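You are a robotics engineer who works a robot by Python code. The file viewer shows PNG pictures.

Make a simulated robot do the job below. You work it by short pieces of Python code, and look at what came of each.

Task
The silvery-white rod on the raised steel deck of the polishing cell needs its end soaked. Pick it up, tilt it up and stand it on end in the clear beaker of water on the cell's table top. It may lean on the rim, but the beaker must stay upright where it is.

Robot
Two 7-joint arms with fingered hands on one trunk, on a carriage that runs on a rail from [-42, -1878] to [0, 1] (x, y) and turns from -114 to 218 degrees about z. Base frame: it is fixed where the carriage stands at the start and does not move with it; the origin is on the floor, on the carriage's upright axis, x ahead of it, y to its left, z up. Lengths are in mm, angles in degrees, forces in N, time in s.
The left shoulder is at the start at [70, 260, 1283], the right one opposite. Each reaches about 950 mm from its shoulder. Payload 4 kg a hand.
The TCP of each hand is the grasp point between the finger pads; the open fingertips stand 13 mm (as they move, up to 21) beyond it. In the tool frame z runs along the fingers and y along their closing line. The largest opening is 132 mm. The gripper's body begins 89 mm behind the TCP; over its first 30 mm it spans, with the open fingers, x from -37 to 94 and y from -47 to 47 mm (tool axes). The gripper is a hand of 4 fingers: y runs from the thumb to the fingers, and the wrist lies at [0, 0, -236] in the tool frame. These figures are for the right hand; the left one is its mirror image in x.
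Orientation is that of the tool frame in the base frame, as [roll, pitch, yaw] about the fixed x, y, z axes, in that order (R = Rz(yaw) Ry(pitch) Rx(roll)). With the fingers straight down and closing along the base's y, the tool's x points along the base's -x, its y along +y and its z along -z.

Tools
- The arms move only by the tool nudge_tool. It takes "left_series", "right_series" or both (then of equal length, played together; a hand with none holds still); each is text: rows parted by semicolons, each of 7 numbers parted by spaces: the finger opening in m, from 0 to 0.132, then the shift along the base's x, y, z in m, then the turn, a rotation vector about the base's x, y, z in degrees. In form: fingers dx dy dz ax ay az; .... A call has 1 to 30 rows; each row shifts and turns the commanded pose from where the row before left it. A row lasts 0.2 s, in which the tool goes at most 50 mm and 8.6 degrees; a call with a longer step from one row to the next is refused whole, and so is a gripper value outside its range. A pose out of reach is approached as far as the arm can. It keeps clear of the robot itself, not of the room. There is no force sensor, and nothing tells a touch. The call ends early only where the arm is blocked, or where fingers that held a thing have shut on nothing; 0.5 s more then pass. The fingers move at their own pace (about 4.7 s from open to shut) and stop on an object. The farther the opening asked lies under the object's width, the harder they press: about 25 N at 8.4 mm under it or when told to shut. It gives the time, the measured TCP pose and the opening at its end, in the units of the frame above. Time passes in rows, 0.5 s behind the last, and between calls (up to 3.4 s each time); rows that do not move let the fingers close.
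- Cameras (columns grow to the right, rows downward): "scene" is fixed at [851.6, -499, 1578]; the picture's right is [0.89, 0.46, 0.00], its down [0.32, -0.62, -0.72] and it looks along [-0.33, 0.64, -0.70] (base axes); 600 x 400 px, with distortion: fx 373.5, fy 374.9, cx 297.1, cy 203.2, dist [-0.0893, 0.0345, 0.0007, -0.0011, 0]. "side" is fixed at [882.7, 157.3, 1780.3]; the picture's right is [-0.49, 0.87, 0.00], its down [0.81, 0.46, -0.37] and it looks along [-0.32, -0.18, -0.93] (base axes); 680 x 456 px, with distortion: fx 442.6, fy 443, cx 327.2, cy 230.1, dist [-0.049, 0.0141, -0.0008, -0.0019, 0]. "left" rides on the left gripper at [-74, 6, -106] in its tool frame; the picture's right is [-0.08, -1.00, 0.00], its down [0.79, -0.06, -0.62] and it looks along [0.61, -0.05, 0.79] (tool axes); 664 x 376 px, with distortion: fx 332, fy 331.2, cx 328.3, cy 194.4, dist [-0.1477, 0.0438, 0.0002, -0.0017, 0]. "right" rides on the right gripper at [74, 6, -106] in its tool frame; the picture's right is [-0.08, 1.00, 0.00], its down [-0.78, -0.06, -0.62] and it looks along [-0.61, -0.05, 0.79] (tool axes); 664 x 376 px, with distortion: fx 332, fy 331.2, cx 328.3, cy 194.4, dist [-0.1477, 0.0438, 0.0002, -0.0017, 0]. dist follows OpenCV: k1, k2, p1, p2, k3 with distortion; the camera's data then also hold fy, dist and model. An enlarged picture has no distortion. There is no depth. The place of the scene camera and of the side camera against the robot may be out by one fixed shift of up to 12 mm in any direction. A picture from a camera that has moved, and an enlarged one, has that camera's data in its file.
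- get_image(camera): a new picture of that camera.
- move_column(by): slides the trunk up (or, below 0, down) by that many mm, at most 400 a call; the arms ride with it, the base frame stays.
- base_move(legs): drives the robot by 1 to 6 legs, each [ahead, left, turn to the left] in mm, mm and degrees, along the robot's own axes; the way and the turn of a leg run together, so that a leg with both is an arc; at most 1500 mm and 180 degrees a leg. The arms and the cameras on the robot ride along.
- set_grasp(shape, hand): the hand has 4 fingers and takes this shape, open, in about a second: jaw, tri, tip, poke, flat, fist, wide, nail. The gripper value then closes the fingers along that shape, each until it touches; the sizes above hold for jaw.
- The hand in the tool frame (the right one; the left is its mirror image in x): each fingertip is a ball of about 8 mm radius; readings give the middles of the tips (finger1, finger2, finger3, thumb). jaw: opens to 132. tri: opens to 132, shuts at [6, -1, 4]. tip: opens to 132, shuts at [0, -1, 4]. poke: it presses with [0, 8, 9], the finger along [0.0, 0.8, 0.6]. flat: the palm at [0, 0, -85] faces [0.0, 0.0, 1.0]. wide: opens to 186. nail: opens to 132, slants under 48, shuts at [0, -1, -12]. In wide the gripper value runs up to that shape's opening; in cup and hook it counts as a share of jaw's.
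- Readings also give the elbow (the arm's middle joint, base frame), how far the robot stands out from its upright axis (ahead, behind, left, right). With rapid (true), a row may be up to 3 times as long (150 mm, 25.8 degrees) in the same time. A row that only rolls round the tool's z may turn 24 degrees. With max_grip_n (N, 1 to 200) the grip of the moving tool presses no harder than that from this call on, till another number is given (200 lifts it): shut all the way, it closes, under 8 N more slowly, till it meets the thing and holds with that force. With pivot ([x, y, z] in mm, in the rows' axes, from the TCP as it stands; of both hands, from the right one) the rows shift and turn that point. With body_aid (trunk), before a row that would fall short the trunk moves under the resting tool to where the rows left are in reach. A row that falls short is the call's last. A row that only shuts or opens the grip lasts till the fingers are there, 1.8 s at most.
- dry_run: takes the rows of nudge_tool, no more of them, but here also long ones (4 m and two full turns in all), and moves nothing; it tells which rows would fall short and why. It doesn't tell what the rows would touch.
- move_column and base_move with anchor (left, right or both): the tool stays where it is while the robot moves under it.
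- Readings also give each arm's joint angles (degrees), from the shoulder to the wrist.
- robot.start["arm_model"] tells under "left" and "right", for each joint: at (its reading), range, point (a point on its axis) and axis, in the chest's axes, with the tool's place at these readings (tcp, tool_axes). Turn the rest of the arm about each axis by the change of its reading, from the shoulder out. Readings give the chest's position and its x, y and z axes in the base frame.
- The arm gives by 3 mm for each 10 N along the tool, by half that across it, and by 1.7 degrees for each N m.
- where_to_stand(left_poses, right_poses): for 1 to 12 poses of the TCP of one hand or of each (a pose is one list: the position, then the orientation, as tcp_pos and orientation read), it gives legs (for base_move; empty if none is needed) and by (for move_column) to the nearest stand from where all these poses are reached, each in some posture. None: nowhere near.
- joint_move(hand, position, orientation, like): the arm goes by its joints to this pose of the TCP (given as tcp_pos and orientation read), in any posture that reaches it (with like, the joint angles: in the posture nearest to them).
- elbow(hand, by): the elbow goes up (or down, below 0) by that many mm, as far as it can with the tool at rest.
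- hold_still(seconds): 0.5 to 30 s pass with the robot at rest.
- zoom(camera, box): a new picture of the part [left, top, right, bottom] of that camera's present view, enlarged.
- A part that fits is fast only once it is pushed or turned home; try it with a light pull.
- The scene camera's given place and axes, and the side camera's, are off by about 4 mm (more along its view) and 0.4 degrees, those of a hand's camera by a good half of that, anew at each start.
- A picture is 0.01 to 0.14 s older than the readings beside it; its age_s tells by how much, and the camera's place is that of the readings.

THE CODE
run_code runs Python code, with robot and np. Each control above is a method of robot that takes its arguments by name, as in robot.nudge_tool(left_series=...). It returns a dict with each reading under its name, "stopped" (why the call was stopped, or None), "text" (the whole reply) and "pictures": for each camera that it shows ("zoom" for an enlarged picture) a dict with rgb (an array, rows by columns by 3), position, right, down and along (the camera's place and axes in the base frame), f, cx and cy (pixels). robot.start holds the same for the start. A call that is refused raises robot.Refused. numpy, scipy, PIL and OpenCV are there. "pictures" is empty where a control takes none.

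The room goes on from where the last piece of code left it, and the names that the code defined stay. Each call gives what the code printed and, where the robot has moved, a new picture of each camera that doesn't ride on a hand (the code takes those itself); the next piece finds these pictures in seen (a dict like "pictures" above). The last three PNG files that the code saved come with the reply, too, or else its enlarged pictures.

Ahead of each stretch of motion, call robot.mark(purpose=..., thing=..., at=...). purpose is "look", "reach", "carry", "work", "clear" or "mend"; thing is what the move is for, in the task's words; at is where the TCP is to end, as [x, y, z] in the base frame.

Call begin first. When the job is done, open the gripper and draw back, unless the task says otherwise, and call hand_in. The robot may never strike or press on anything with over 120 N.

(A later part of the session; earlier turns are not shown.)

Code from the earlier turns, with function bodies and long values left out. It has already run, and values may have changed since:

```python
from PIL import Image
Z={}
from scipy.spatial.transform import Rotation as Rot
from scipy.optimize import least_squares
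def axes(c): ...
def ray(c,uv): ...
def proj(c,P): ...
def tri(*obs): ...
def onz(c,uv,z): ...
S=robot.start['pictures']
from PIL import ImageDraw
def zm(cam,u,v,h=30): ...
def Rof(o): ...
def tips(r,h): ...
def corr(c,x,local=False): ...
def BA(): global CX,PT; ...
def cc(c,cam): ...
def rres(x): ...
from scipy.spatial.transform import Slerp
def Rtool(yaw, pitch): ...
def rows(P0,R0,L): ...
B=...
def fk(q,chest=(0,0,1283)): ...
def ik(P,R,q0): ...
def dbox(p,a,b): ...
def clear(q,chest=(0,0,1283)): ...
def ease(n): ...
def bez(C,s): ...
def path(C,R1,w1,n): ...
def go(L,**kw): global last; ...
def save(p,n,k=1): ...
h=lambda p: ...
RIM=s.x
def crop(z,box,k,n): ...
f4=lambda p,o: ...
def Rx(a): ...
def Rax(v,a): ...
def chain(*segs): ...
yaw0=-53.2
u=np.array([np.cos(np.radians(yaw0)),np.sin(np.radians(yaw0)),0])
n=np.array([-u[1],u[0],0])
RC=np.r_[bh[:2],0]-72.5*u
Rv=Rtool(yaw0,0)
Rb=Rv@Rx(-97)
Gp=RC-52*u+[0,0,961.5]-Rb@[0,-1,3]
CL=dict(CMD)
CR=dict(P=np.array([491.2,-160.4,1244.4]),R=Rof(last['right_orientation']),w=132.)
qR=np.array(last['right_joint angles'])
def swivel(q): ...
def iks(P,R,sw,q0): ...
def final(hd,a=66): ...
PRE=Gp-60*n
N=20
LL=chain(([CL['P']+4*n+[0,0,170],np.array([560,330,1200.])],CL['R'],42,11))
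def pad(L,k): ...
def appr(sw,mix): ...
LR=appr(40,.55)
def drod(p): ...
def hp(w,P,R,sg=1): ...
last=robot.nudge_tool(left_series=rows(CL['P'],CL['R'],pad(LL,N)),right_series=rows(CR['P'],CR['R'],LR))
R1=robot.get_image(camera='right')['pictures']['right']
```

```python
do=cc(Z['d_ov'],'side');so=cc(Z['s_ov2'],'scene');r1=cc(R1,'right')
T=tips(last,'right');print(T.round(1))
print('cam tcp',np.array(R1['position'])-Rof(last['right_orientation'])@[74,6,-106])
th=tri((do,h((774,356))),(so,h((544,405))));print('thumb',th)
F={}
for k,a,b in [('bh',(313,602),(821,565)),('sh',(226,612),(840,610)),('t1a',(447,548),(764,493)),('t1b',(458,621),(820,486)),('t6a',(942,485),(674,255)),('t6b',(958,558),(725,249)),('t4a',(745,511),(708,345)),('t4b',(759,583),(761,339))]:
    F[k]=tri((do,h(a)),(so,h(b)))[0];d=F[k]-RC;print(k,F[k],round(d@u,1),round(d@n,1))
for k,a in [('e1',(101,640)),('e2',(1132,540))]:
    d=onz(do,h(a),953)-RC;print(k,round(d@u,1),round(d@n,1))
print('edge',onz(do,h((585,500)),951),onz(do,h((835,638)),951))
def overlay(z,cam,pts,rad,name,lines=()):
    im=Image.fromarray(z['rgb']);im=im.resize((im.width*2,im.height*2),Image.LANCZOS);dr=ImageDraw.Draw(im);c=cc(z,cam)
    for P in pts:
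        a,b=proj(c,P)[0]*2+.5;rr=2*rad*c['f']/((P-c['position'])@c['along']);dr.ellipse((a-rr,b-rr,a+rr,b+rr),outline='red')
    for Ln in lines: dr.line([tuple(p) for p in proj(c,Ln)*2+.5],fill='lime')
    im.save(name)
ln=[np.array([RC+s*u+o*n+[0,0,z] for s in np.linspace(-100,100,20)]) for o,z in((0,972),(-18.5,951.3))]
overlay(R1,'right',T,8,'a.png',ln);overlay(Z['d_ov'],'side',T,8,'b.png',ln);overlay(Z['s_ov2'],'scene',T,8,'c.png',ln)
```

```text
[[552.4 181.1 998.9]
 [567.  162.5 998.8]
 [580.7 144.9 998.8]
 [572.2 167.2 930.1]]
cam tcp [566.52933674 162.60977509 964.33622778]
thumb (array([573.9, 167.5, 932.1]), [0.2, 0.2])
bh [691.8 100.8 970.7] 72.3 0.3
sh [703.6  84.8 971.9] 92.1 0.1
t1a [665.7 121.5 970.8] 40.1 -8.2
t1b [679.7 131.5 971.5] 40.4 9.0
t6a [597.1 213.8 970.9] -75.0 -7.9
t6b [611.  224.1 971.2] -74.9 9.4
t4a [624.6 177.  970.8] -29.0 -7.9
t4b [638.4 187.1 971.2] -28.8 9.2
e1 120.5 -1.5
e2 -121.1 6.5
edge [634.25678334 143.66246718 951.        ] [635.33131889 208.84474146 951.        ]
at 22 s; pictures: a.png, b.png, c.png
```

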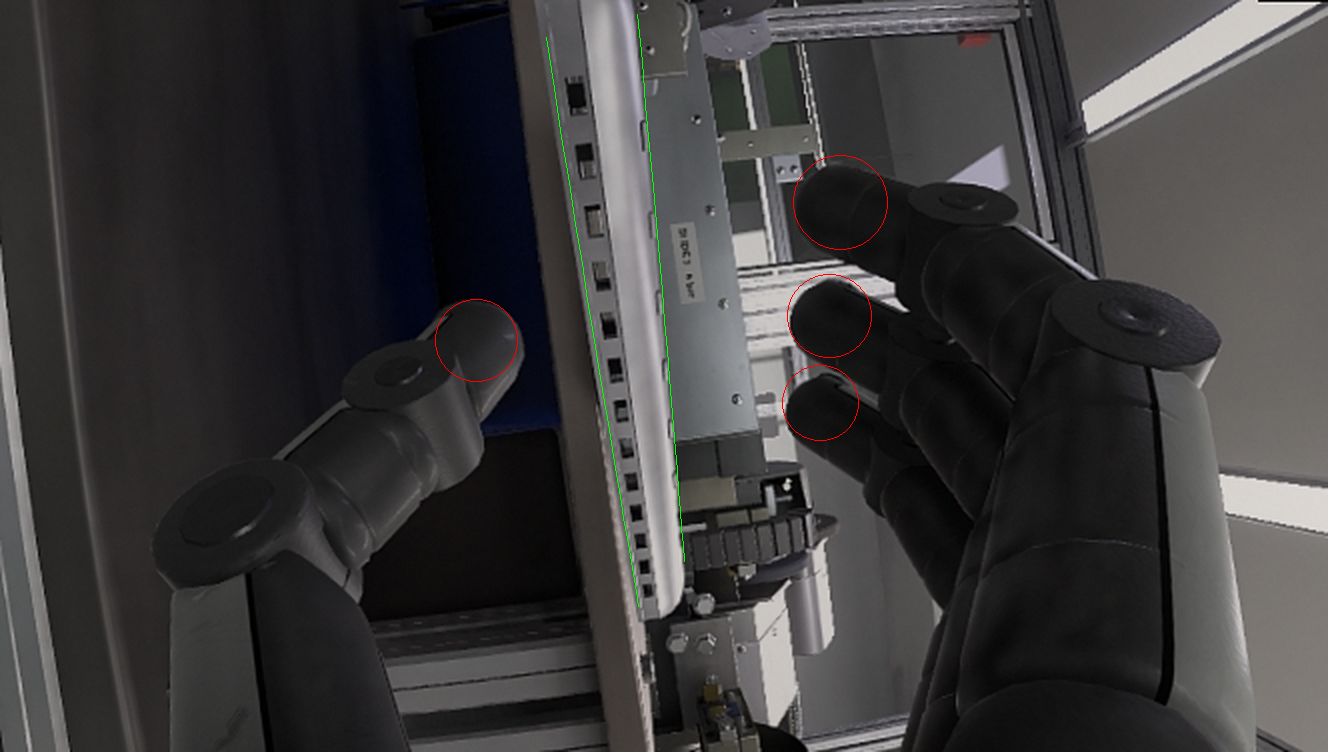

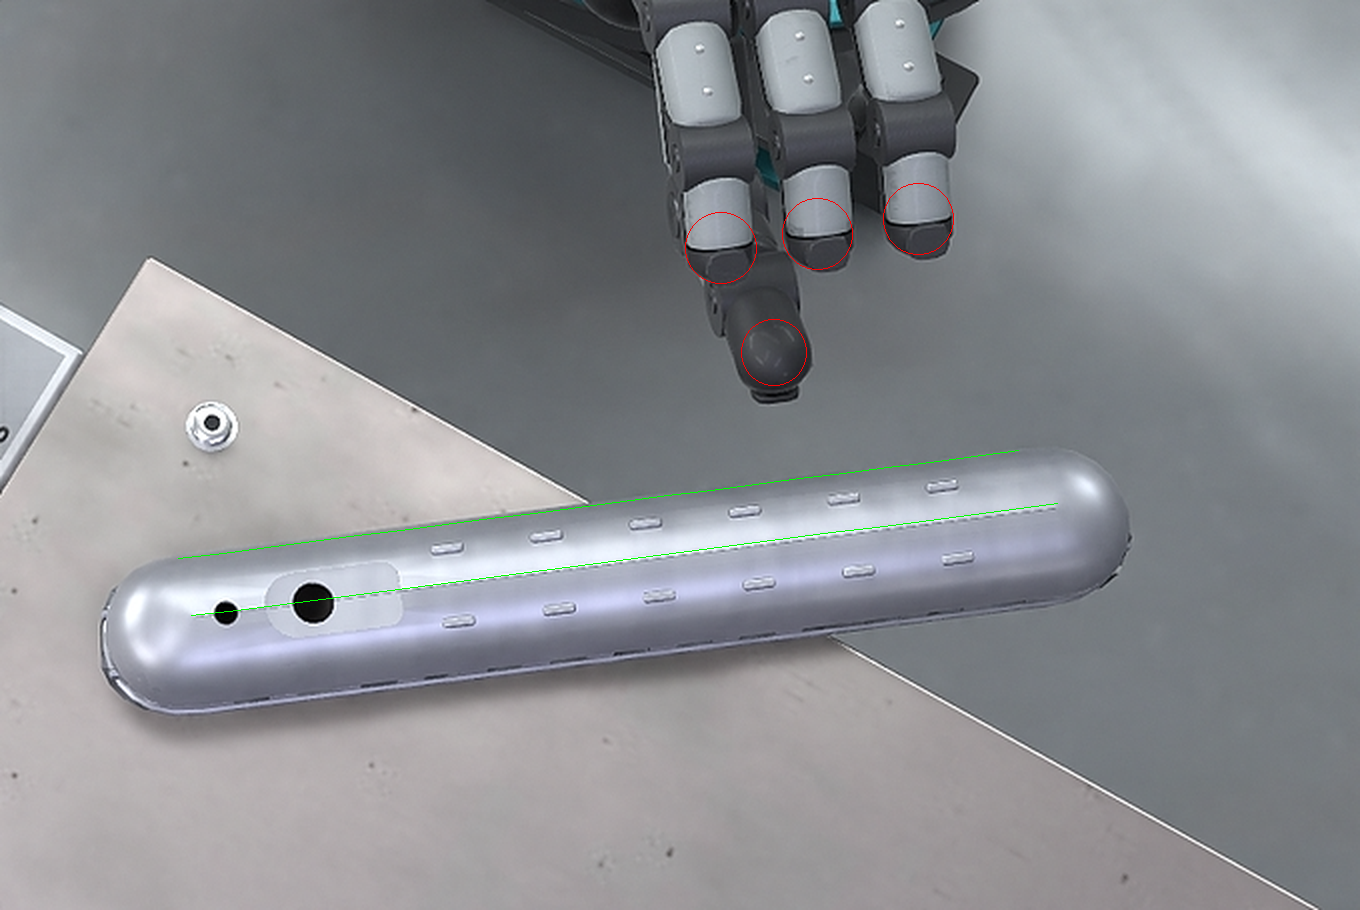

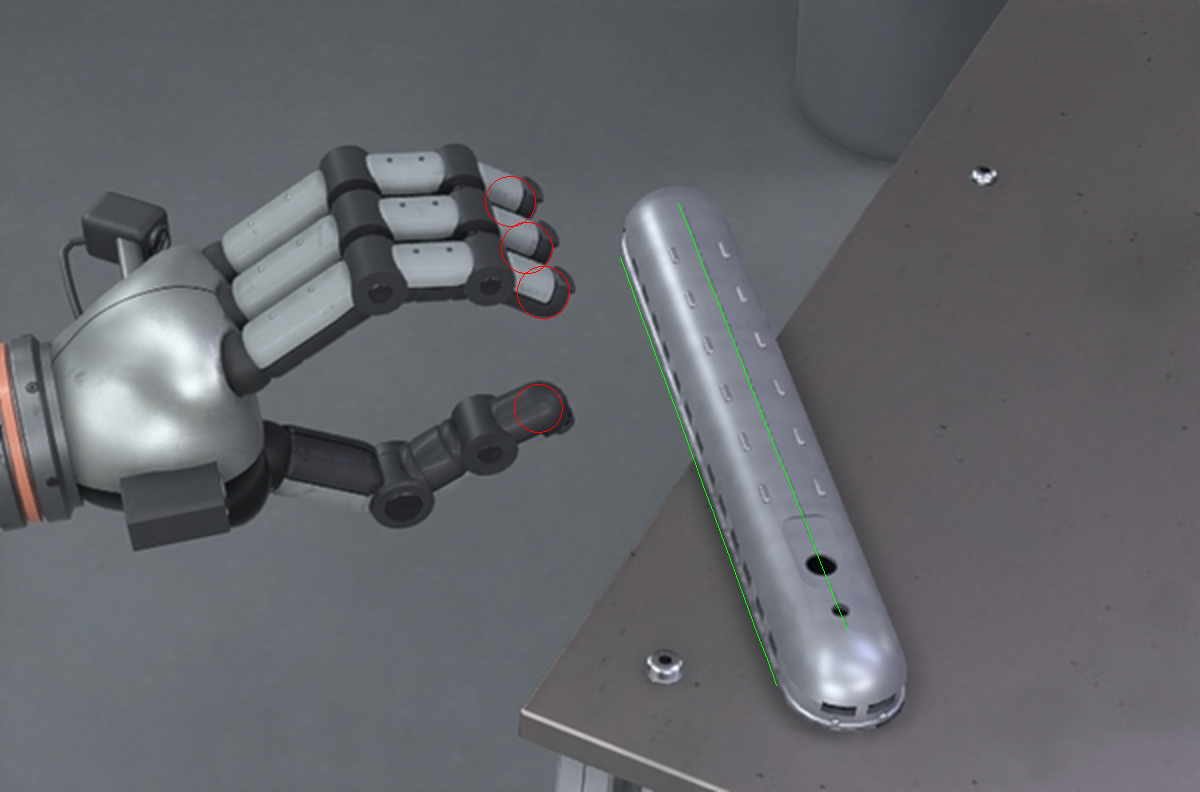

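```python
Rb2=Rv@Rx(-95.5)
Gq=CR['P']+59.8*n+1.5*u+[0,0,-3.0]
def final(hd,a=66):
    Rf=Rax([0,0,1],hd-(yaw0+90))@Rax(n,a)@Rb2;l=np.array([-np.sin(np.radians(hd)),np.cos(np.radians(hd)),0]);return Rf,l
L=path([Gq],Rb2,42,6)
ok=[]
for hd,a in((0,66),(0,74),(-10,70),(15,70)):
    Rf,l=final(hd,a)
    T=L+[(52,Gq+[0,0,30],Rb2),(52,B+55*l+[0,0,1080],Rf),(52,B+42*l+[0,0,958],Rf),(52,B+42*l+[0,0,958]-100*Rf[:,2],Rf)]
    t=robot.dry_run(right_series=rows(CR['P'],CR['R'],T))['text'].split('\nright fingertips')[0];print(hd,a,t);ok.append(t.startswith('every'))
def gor(L,**kw):
    global last
    last=robot.nudge_tool(right_series=rows(CR['P'],CR['R'],L),**kw)
    CR.update(w=L[-1][0],P=np.array(L[-1][1],float),R=L[-1][2])
    print('stopped',last['stopped'],'cmd',CR['P'].round(1),Rot.from_matrix(CR['R']).as_euler('xyz',degrees=True).round(1))
    print('\n'.join(l for l in last['text'].split('\n') if not l.startswith('left')))
if ok[0]:
    gor(L+[(0,Gq,Rb2)])
    R2=robot.get_image(camera='right')['pictures']['right'];save(R2,'R2.png',2);gr3=last
    Z['d_g']=robot.zoom(camera='side',box=[315,220,475,330])['pictures']['zoom'];save(Z['d_g'],'a.png',2)
    Z['s_g']=robot.zoom(camera='scene',box=[270,135,420,235])['pictures']['zoom'];save(Z['s_g'],'b.png',2)
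    print([(round((p-RC)@u,1),round((p-RC)@n,1),round(p[2],1)) for p in tips(last,'right')])
```

```text
0 66 every row is in reach
0 74 every row is in reach
-10 70 every row is in reach
15 70 every row is in reach
stopped None cmd [615.4 197.  959.1] [ 84.5   0.  126.8]
time: 26.5
right_tcp_pos: [616.0, 197.3, 962.6]
right_orientation: [83.7, -0.1, 126.7]
right_width: 7.9
right_shape: jaw
right_fingertips: [[22.8, 15.0, 3.6], [0.3, 16.2, 4.7], [-23.2, 15.8, 4.0], [0.1, 1.7, -2.0]]
right_joint angles: [19.2, -6.6, -41.5, 69.9, -141.6, -8.9, 149.4]
right_elbow: [212.1, -201.0, 945.2]
right joints allow a turn about the tool's z of: [40.0, -20.0]
trunk travel left (down, up): [-760.0, 180.0]
robot x, y, heading: [1.3, 0.5, 0.0]
stands out: [647.0, 219.0, 607.0, 2090.0]
chest position: [-0.6, -1.4, 1282.5]
chest axes: [[1.0, 0.0, 0.0007], [0.0, 1.0, 0.0001], [-0.0007, -0.0001, 1.0]]
[(np.float64(-73.2), np.float64(-0.7), np.float64(977.9)), (np.float64(-50.7), np.float64(0.3), np.float64(979.2)), (np.float64(-27.2), np.float64(-0.4), np.float64(978.7)), (np.float64(-50.5), np.float64(-4.8), np.float64(964.1))]
at 26 s; pictures: scene, side, R2.png, a.png, b.png
```

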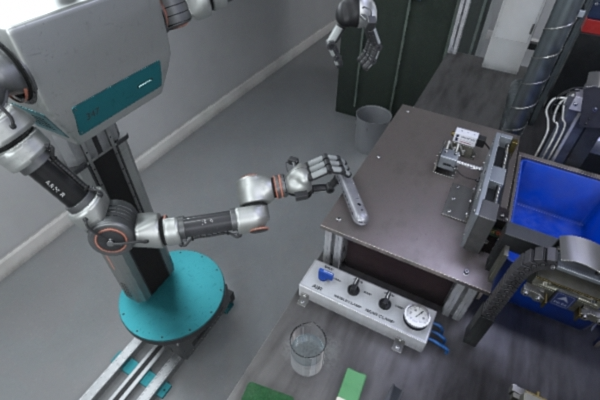

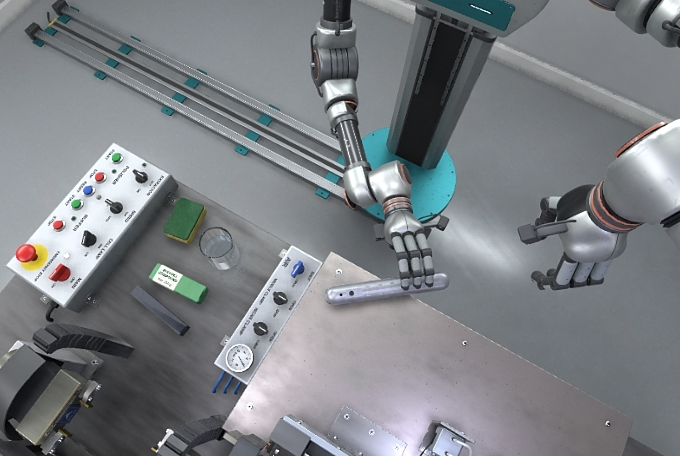

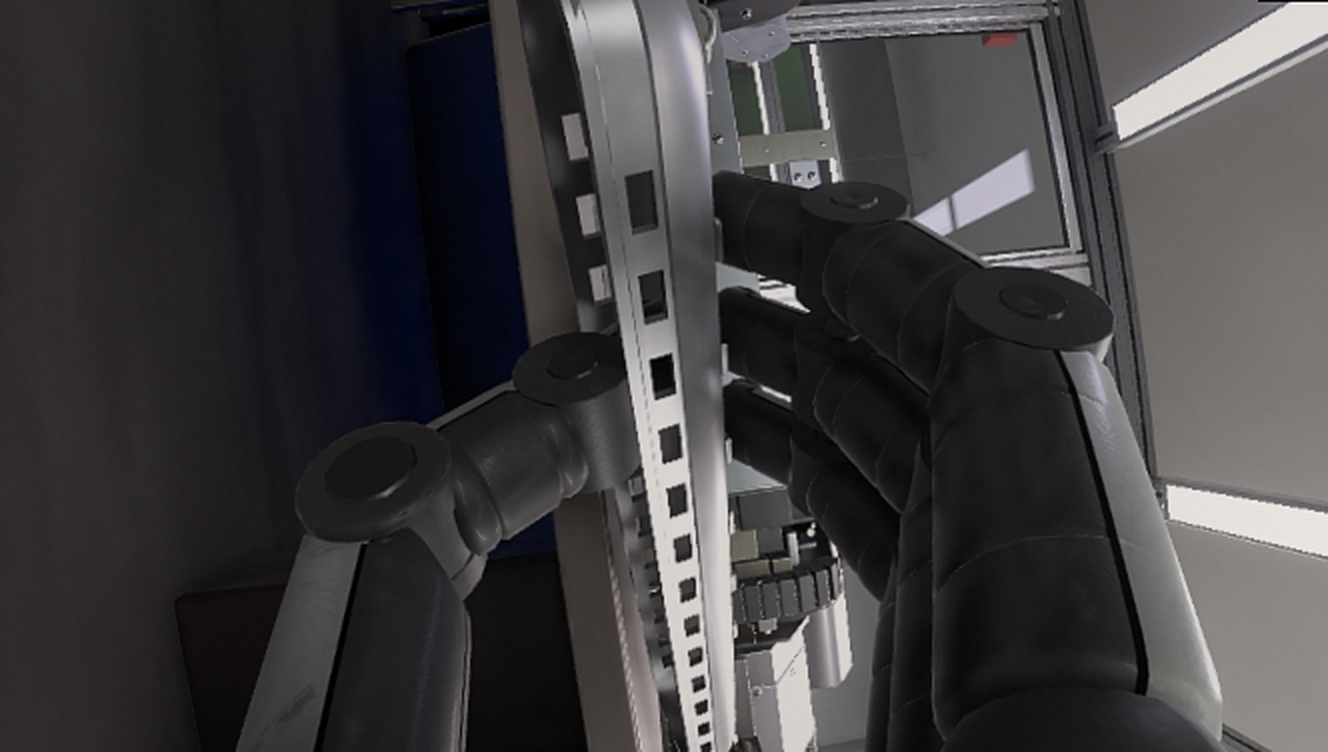

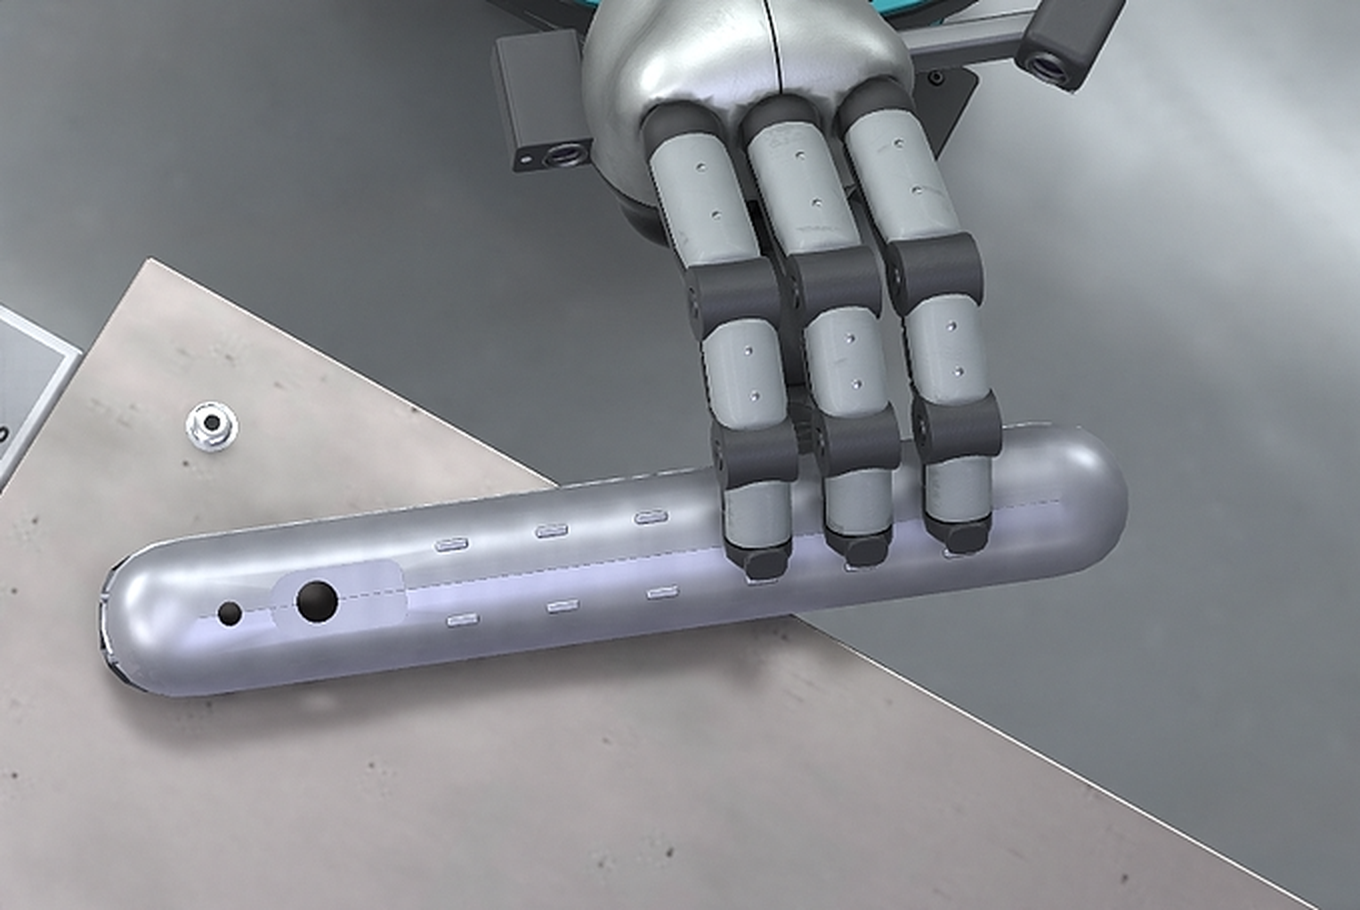

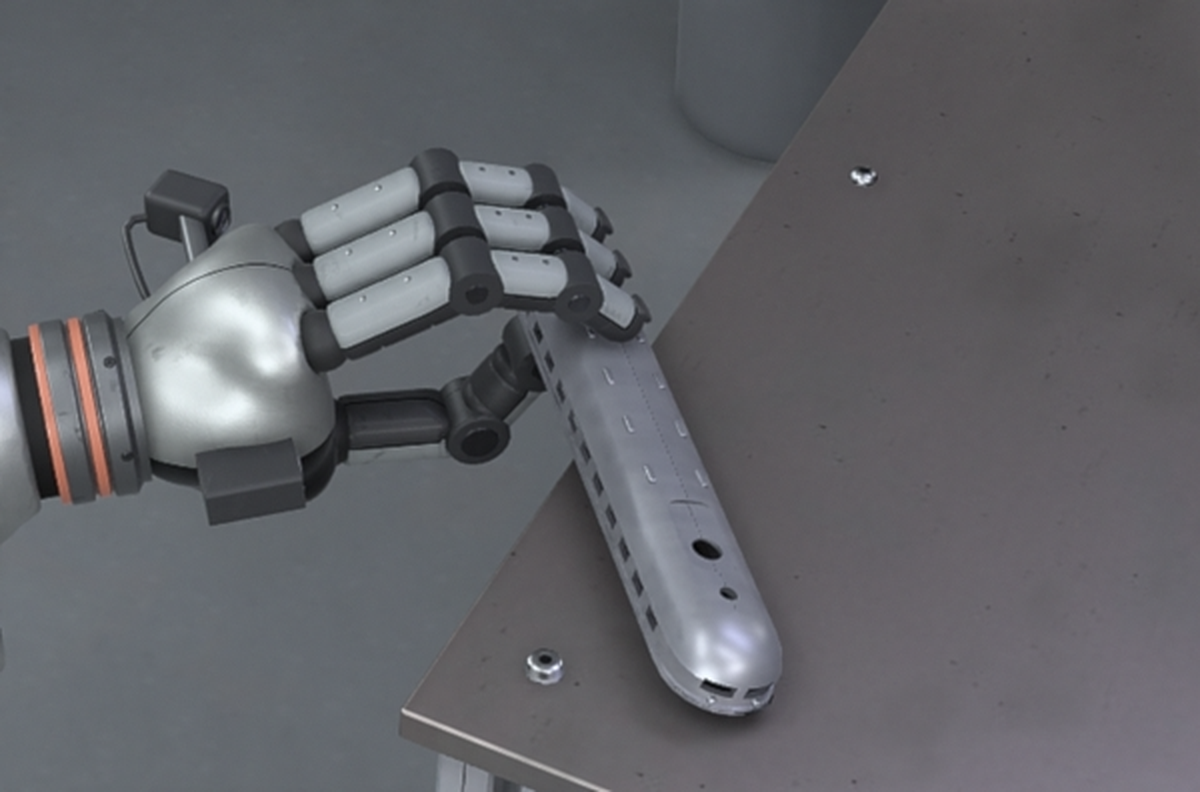

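```python
MODEL={'bh':(72.3,0,19.6),'sh':(92.1,0,20.6)}
for i in range(6):
    MODEL['t%da'%(i+1)]=(40.25-23.05*i,-8.6,19.8);MODEL['t%db'%(i+1)]=(40.25-23.05*i,8.6,19.8)
def fitrod(obs,P,R):
    def f(x):
        Rr=R@Rot.from_rotvec(x[3:],degrees=True).as_matrix();r=[]
        for c,d in obs:
            for k,uv in d.items():
                o,v=ray(c,h(uv));r.append(np.cross(P+x[:3]+Rr@MODEL[k]-o,v))
        return np.concatenate(r)
    s=least_squares(f,np.zeros(6));print('fit',s.x.round(1),'max res',np.abs(s.fun).max().round(2))
    return P+s.x[:3],R@Rot.from_rotvec(s.x[3:],degrees=True).as_matrix()
Rr0=np.array([u,n,[0,0,1]]).T;Pr0=RC+[0,0,951.3]
Pr,Rr=fitrod([(cc(Z['d_g'],'side'),dict(bh=(317,601),sh=(230,614),t1a=(451,544),t1b=(463,619),t3a=(651,516),t3b=(662,592))),
 (cc(Z['s_g'],'scene'),dict(bh=(706,549),sh=(728,593),t1a=(650,472),t1b=(702,477),t3a=(609,375),t3b=(660,380)))],Pr0,Rr0)
def inhand(Pr,Rr):
    Rt=Rof(last['right_orientation']);Pt=np.array(last['right_tcp_pos']);return Rt.T@(Pr-Pt),Rt.T@Rr
ph,Rh=inhand(Pr,Rr);print(ph.round(1),Rh.round(3))
robot.mark(purpose='carry',thing='silvery-white rod',at=[718,-166,958])
gor(path([CR['P']+[0,0,22]],CR['R'],0,5))
R3=robot.get_image(camera='right')['pictures']['right'];save(R3,'R3.png',2)
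Z['d_l']=robot.zoom(camera='side',box=[315,220,475,330])['pictures']['zoom'];save(Z['d_l'],'a.png',2)
Z['s_l']=robot.zoom(camera='scene',box=[270,135,420,235])['pictures']['zoom'];save(Z['s_l'],'b.png',2)
```

```text
fit [ -3.7  -2.7   5.5 -15.1  -0.9   0.6] max res 0.3
[-50.4  -5.5  -2.4] [[-1.     0.009  0.019]
 [ 0.015 -0.365  0.931]
 [ 0.015  0.931  0.364]]
stopped None cmd [615.4 197.  981.1] [ 84.5   0.  126.8]
time: 28.1
right_tcp_pos: [617.1, 195.5, 980.6]
right_orientation: [84.6, 0.1, 126.7]
right_width: 6.4
right_shape: jaw
right_fingertips: [[22.8, 13.4, 4.5], [-0.3, 13.8, 4.0], [-23.1, 13.6, 4.0], [0.2, 0.6, -1.1]]
right_joint angles: [18.1, -7.4, -40.3, 72.4, -133.2, -6.0, 139.1]
right_elbow: [206.2, -193.9, 944.3]
right joints allow a turn about the tool's z of: [50.0, 0.0]
trunk travel left (down, up): [-760.0, 180.0]
robot x, y, heading: [1.3, 0.5, 0.0]
stands out: [648.0, 218.0, 607.0, 2090.0]
chest position: [1.9, -1.3, 1283.2]
chest axes: [[1.0, 0.0, -0.0002], [0.0, 1.0, 0.0], [0.0002, 0.0, 1.0]]
at 28 s; pictures: scene, side, R3.png, a.png, b.png
```

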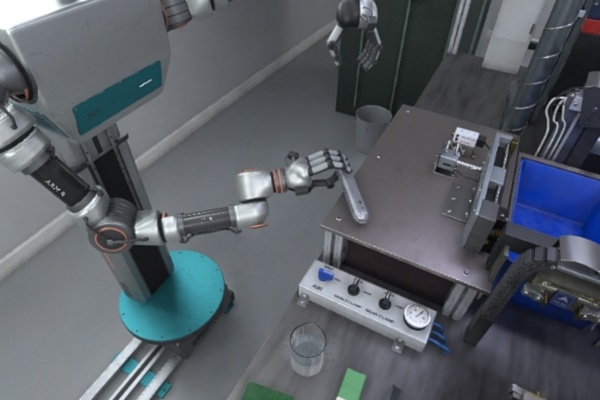

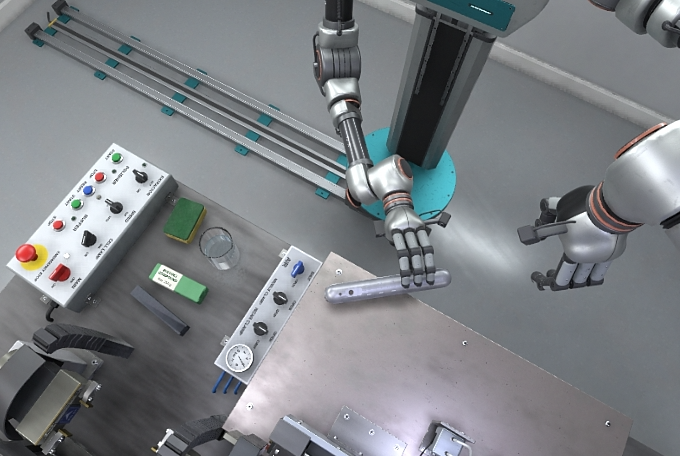

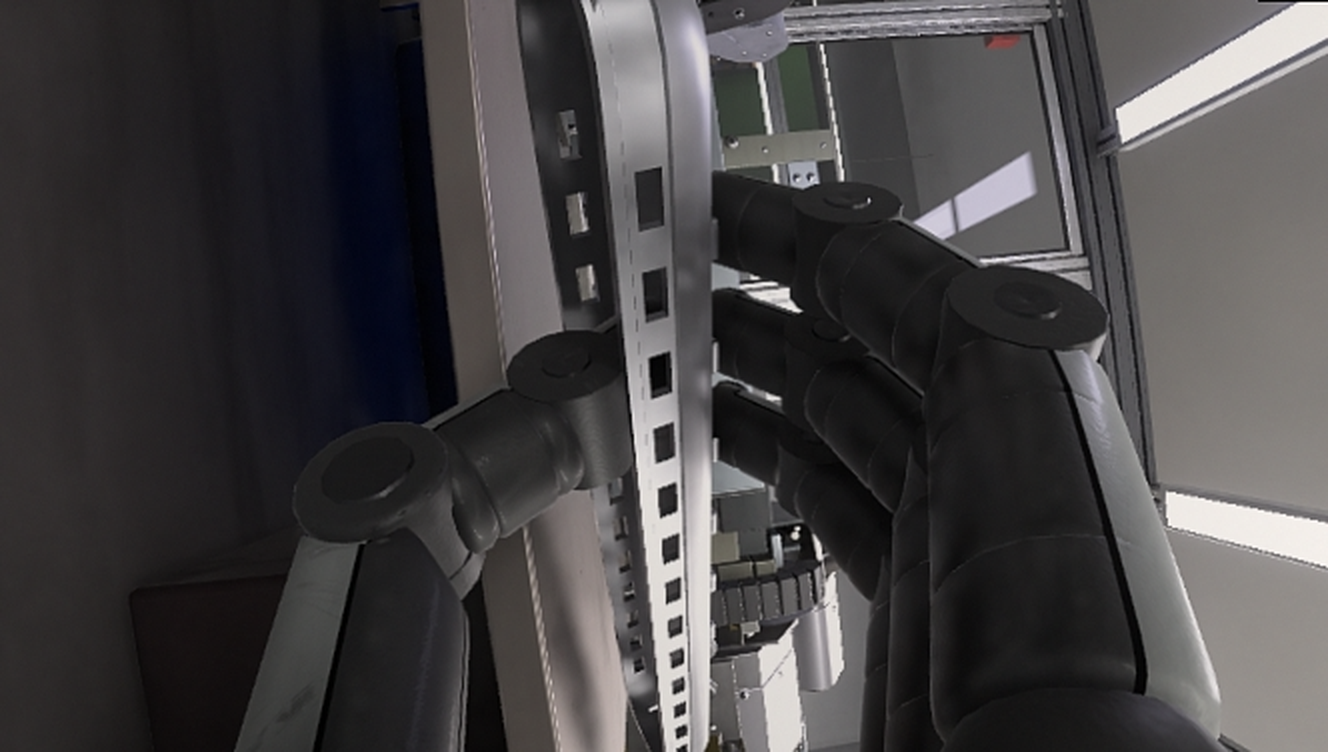

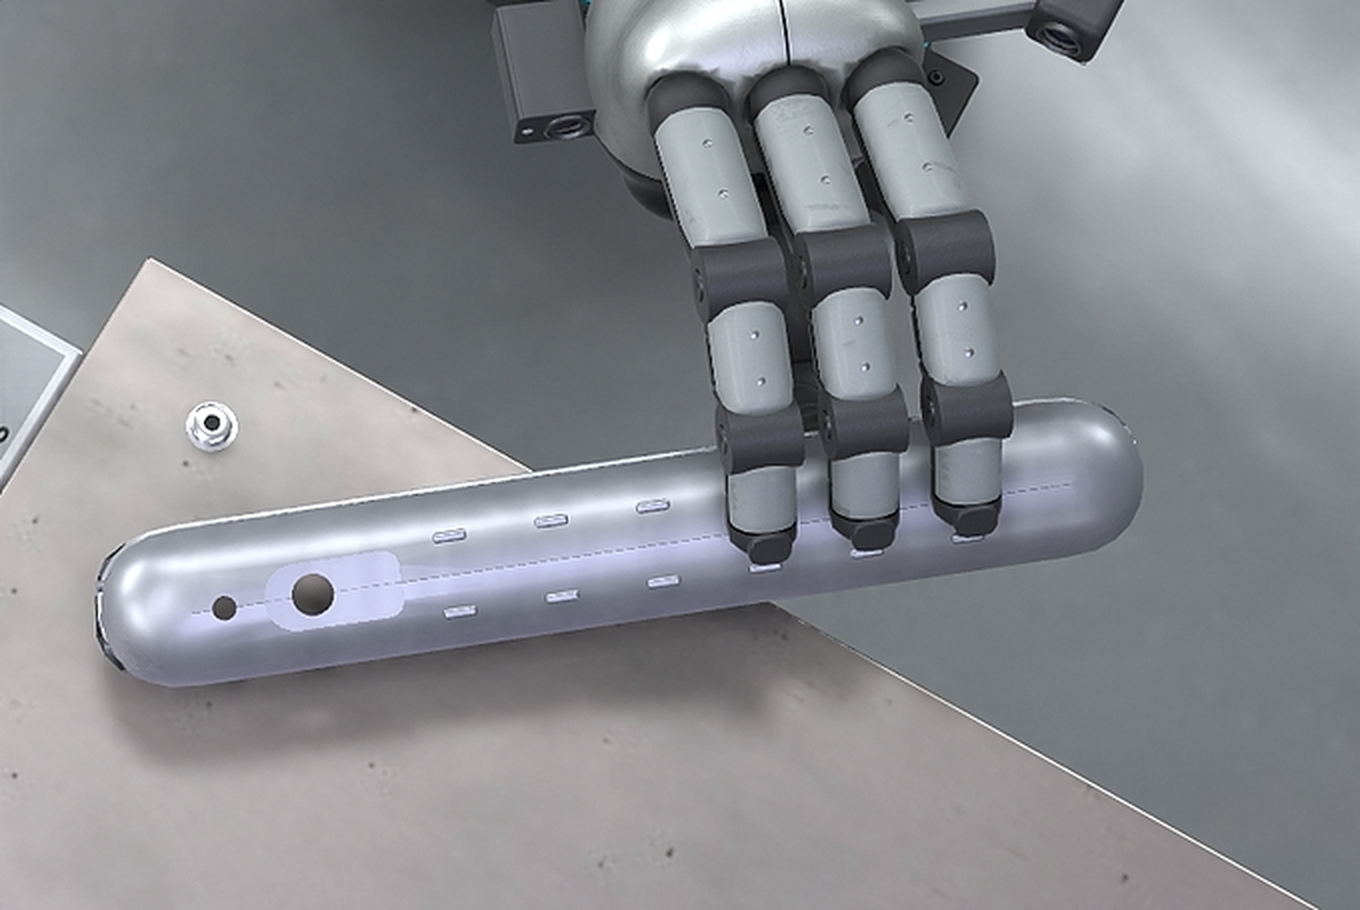

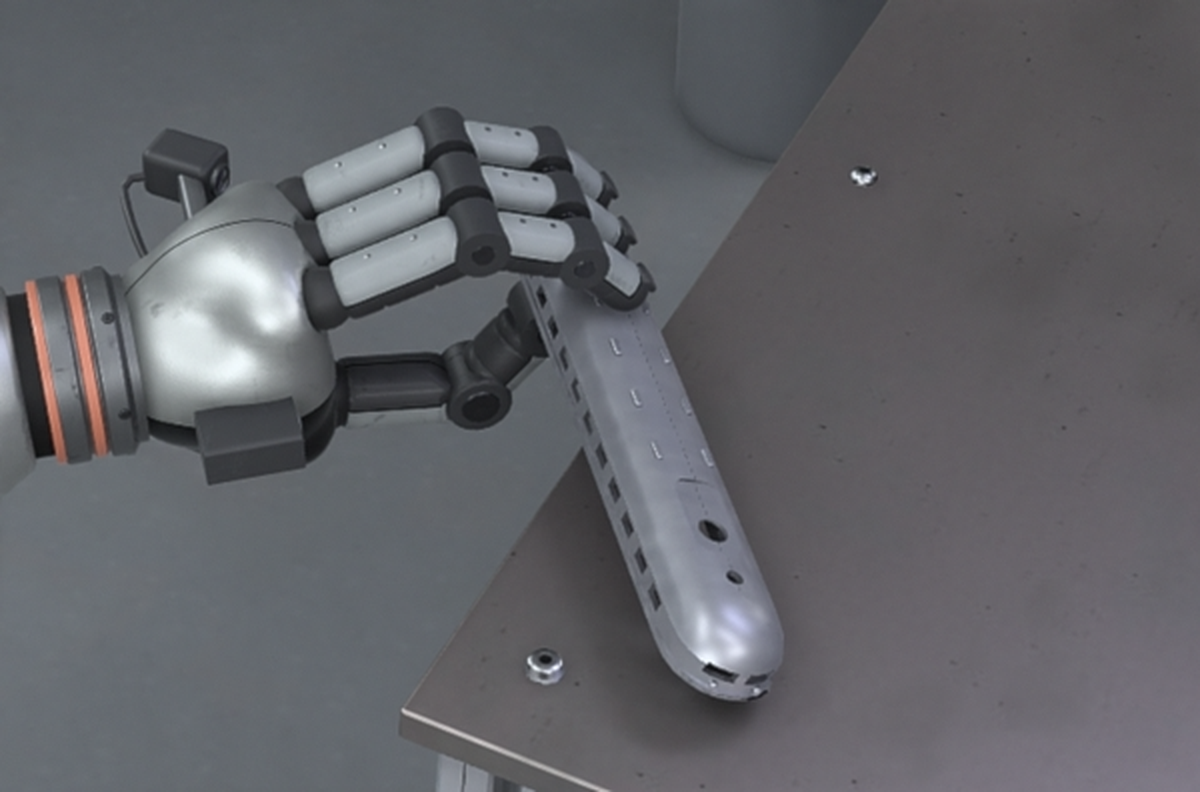

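```python
Pr,Rr=fitrod([(cc(Z['d_l'],'side'),dict(bh=(312,594),sh=(224,608),t1a=(449,535),t1b=(459,611),t3a=(652,505),t3b=(663,581))),
 (cc(Z['s_l'],'scene'),dict(bh=(712,530),sh=(735,577),t1a=(657,450),t1b=(708,457),t3a=(615,347),t3b=(666,354)))],Pr0,Rr0)
ph,Rh=inhand(Pr,Rr);print(ph.round(1),Rh.round(3))
# surface points of the rod in its own frame
SP=[]
for s in np.linspace(-102,102,52):
    for a in np.linspace(0,np.pi,9):SP.append((s,17.5*np.cos(a),7.4+13.3*np.sin(a)))
    SP+=[(s,18.5,0),(s,-18.5,0)]
for sg in(1,-1):
    for b in np.linspace(-np.pi/2,np.pi/2,13):
        SP.append((sg*(101.5+19*np.cos(b)),18.5*np.sin(b),0))
        for a in np.linspace(0,np.pi/2,7):SP.append((sg*(101+17.5*np.cos(a)*np.cos(b)),17.5*np.cos(a)*np.sin(b),7.4+13.3*np.sin(a)))
SP=np.array(SP);TIP=np.array([120.5,0,0]);BK=np.array([RIM[0],RIM[1],0]);FLOOR=804.0
def tool_for(ld,th,hh,z):
    l=np.array([np.cos(np.radians(ld)),np.sin(np.radians(ld)),0]);t=np.radians(th);Zu=np.array([0,0,1.])
    a=-(np.sin(t)*l+np.cos(t)*Zu);b=-np.cos(t)*l+np.sin(t)*Zu;R=np.array([a,np.cross(b,a),b]).T
    P=BK+hh*l+[0,0,z]-R@TIP;Rt=R@Rh.T;return P-Rt@ph,Rt
def rodpts(P,R):return (SP@Rh.T+ph)@R.T+P
def boxd(X,a,b):return np.linalg.norm(np.maximum(0,np.maximum(np.array(a)-X,X-np.array(b))),axis=1).min()
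for ld in (90,100,110,120):
    Pa,Ra=tool_for(ld,24,5,920);Pf,_=tool_for(ld,24,-17,FLOOR)
    L=path([CR['P']+[0,-15,95],Pa+[-10,60,35],Pa],Ra,0,20)
    T=L+[(0,Pf,Ra),(70,Pf-110*Ra[:,2],Ra)]
    print(ld,Pa.round(),Pf.round(),Ra[:,2].round(2),robot.dry_run(right_series=rows(CR['P'],CR['R'],T))['text'].split('\nright fingertips')[0])
    T=L+[(0,*tool_for(ld,16,-17,FLOOR-10))]
    print('   spare',robot.dry_run(right_series=rows(CR['P'],CR['R'],T))['text'].split('\nright fingertips')[0])
    print('  ',[round(boxd(rodpts(p,r),(630,22,800),(990,640,956))) for w,p,r in L])
```

```text
fit [ -3.7  -3.8  17.7 -18.2   1.5   0.9] max res 0.19
[-49.1 -11.4  -3.4] [[-0.999  0.022 -0.024]
 [-0.031 -0.4    0.916]
 [ 0.011  0.916  0.4  ]]
90 [ 718. -144. 1080.] [ 718. -166.  964.] [ 0.92 -0.37  0.15] every row is in reach
   spare right hand would fall short: row 21 (row 21: joint 7 at its end (1 is at the shoulder); short by 9.0 mm and 1.0 degrees; another posture of the arm reaches the last pose; with body_aid the robot looks for a place from which the rows are in reach)
   [8, 11, 15, 20, 23, 26, 33, 45, 59, 75, 92, 111, 129, 145, 160, 171, 180, 186, 189, 191]
100 [ 707. -145. 1080.] [ 711. -166.  964.] [ 0.97 -0.21  0.15] right hand would fall short: row 21 (row 21: joint 7 at its end (1 is at the shoulder); short by 7.0 mm and 0.0 degrees; another posture of the arm reaches the last pose; with body_aid the robot looks for a place from which the rows are in reach)
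   spare right hand would fall short: row 21 (row 21: joint 7 at its end (1 is at the shoulder); short by 16.0 mm and 1.0 degrees; another posture of the arm reaches the last pose; with body_aid the robot looks for a place from which the rows are in reach)
   [7, 11, 15, 19, 22, 25, 31, 42, 56, 72, 90, 109, 127, 143, 158, 169, 178, 184, 187, 189]
110 [ 696. -148. 1080.] [ 703. -168.  964.] [ 0.99 -0.03  0.15] right hand would fall short: row 21, 22 (row 21: joint 7 at its end (1 is at the shoulder); short by 27.0 mm and 0.0 degrees; another posture of the arm reaches the last pose; with body_aid the robot looks for a place from which the rows are in reach)
   spare right hand would fall short: row 21 (row 21: joint 7 at its end (1 is at the shoulder); short by 29.0 mm and 2.0 degrees; another posture of the arm reaches the last pose; with body_aid the robot looks for a place from which the rows are in reach)
   [7, 11, 14, 18, 21, 24, 29, 40, 54, 70, 88, 107, 126, 142, 157, 169, 177, 183, 186, 188]
120 [ 686. -153. 1080.] [ 697. -172.  964.] [0.98 0.14 0.15] right hand would fall short: row 21, 22 (row 21: the arm would meet the robot's body; short by 57.0 mm and 0.0 degrees; another posture of the arm reaches the last pose; with body_aid the robot looks for a place from which the rows are in reach)
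   spare right hand would fall short: row 21 (row 21: the arm would meet the robot's body; short by 20.0 mm and 1.0 degrees; another posture of the arm reaches the last pose; with body_aid the robot looks for a place from which the rows are in reach)
   [7, 10, 14, 18, 21, 23, 27, 37, 52, 68, 87, 106, 125, 143, 157, 169, 178, 184, 187, 189]
at 28 s; pictures: scene, side
```

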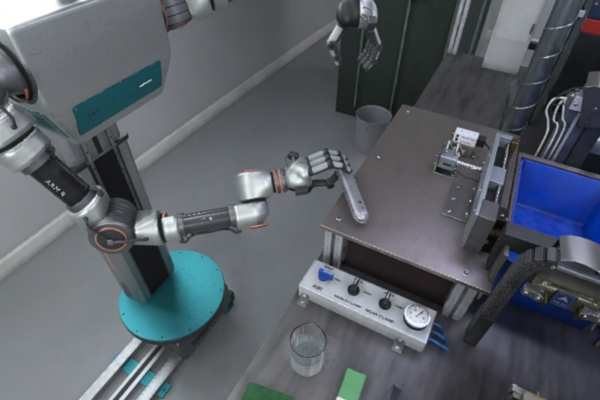

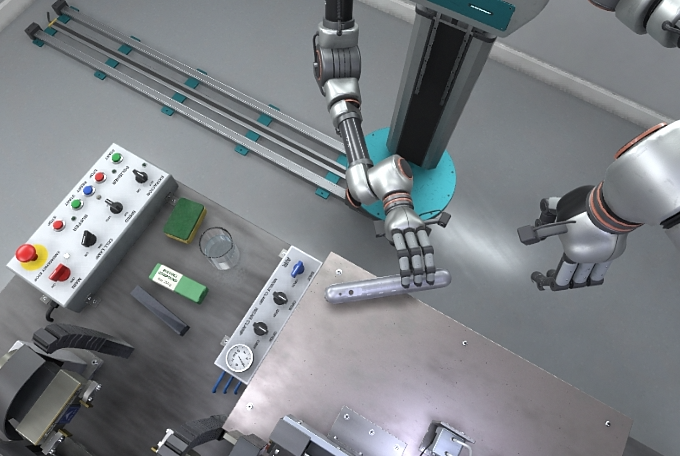

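```python
for ld in (60,70,80,85,90):
    Pa,Ra=tool_for(ld,24,5,920);Pf,_=tool_for(ld,24,-17,FLOOR)
    L=path([CR['P']+[0,-15,110],Pa+[-10,70,30],Pa],Ra,0,20)
    o=[]
    for th,dz in((24,0),(22,-4),(19,-6)):
        Pf,Rf=tool_for(ld,th,-17,FLOOR+dz)
        T=L+[(0,Pf,Rf),(70,Pf-100*Rf[:,2],Rf)]
        o.append(robot.dry_run(right_series=rows(CR['P'],CR['R'],T))['text'].split('\nright fingertips')[0][:125])
    print(ld,(Pf-236*Rf[:,2]).round(),o)
```

```text
60 [590.   3. 934.] ['right hand would fall short: row 21, 22 (row 21: joint 7 at its end (1 is at the shoulder); short by 39.0 mm and 0.0 degrees;', 'right hand would fall short: row 21, 22 (row 21: joint 7 at its end (1 is at the shoulder); short by 46.0 mm and 1.0 degrees;', 'right hand would fall short: row 21, 22 (row 21: joint 7 at its end (1 is at the shoulder); short by 48.0 mm and 2.0 degrees;']
70 [555. -23. 934.] ['right hand would fall short: row 21, 22 (row 21: joint 7 at its end (1 is at the shoulder); short by 9.0 mm and 0.0 degrees; ', 'right hand would fall short: row 21, 22 (row 21: joint 7 at its end (1 is at the shoulder); short by 13.0 mm and 0.0 degrees;', 'right hand would fall short: row 21, 22 (row 21: joint 7 at its end (1 is at the shoulder); short by 19.0 mm and 1.0 degrees;']
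80 [526. -54. 934.] ['every row is in reach', 'every row is in reach', 'right hand would fall short: row 21 (row 21: joint 7 at its end (1 is at the shoulder); short by 6.0 mm and 0.0 degrees; anot']
85 [513. -71. 934.] ['every row is in reach', 'every row is in reach', 'right hand would fall short: row 21 (row 21: joint 7 at its end (1 is at the shoulder); short by 4.0 mm and 0.0 degrees; anot']
90 [502. -90. 934.] ['every row is in reach', 'every row is in reach', 'right hand would fall short: row 21 (row 21: joint 7 at its end (1 is at the shoulder); short by 5.0 mm and 0.0 degrees; anot']
at 28 s; pictures: scene, side
```

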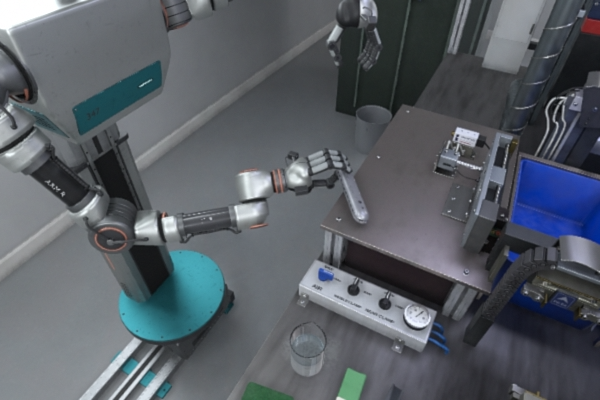

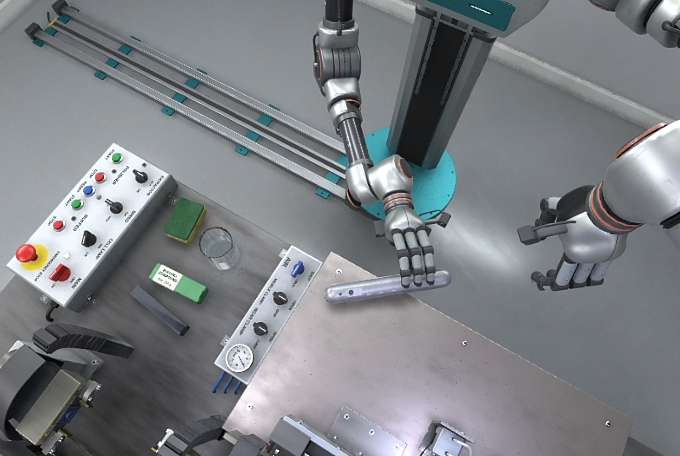

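```python
LD=100
Pa,Ra=tool_for(LD,23.5,3,935)
L=path([CR['P']+[0,-15,110],Pa+[-10,80,20],Pa],Ra,0,19)
print([round(boxd(rodpts(p,r),(630,22,800),(990,640,956))) for w,p,r in L])
HB=np.array([[-62,20,-90],[-62,-10,-130],[0,-45,-40],[0,-45,-100],[94,6,-106],[0,0,-236]])
print([round(boxd(HB@r.T+p,(630,22,800),(990,640,956))) for w,p,r in L])
t=robot.dry_run(right_series=rows(CR['P'],CR['R'],L))['text'];print(t[:100])
if t.startswith('every'):
    robot.mark(purpose='carry',thing='silvery-white rod',at=tool_for(LD,24,-17,FLOOR)[0].round().tolist())
    gor(L)
    R4=robot.get_image(camera='right')['pictures']['right'];save(R4,'R4.png',2)
    def zbox(cam,X,m=12):
        p=proj(cc(S[cam],cam),X);a=p.min(0)-m;b=p.max(0)+m
        return robot.zoom(camera=cam,box=[int(a[0]),int(a[1]),int(b[0]),int(min(b[1],399))])['pictures']['zoom']
    X=np.r_[rodpts(Pa,Ra),[BK+[0,0,895]]]
    Z['d_a']=zbox('side',X,20);save(Z['d_a'],'a.png',2)
    Z['s_a']=zbox('scene',X);save(Z['s_a'],'b.png',2)
```

```text
[8, 13, 19, 24, 29, 32, 40, 52, 67, 84, 102, 121, 139, 156, 170, 181, 189, 194, 198]
[43, 44, 43, 45, 49, 55, 63, 72, 80, 89, 96, 101, 110, 120, 130, 139, 146, 150, 153]
every row is in reach
right fingertips at the last pose, as now bent (base frame): [[707.0, -152.0, 
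stopped None cmd [ 707.4 -148.1 1095. ] [ 69.2 -65.1  97. ]
time: 32.7
right_tcp_pos: [707.7, -148.7, 1093.5]
right_orientation: [69.1, -64.9, 97.1]
right_width: 6.2
right_shape: jaw
right_fingertips: [[22.7, 13.6, 3.7], [0.0, 12.4, 4.1], [-23.1, 13.6, 4.0], [0.0, -1.1, 0.1]]
right_joint angles: [14.3, -7.6, -20.5, 90.4, -82.8, -33.3, 139.8]
right_elbow: [186.0, -204.6, 931.6]
right joints allow a turn about the tool's z of: [0.0, -360.0]
trunk travel left (down, up): [-760.0, 180.0]
robot x, y, heading: [1.3, 0.5, 0.0]
stands out: [722.0, 218.0, 607.0, 2090.0]
chest position: [1.9, -1.3, 1282.9]
chest axes: [[1.0, 0.0, -0.0002], [0.0, 1.0, 0.0], [0.0002, 0.0, 1.0]]
at 33 s; pictures: scene, side, R4.png, a.png, b.png
```

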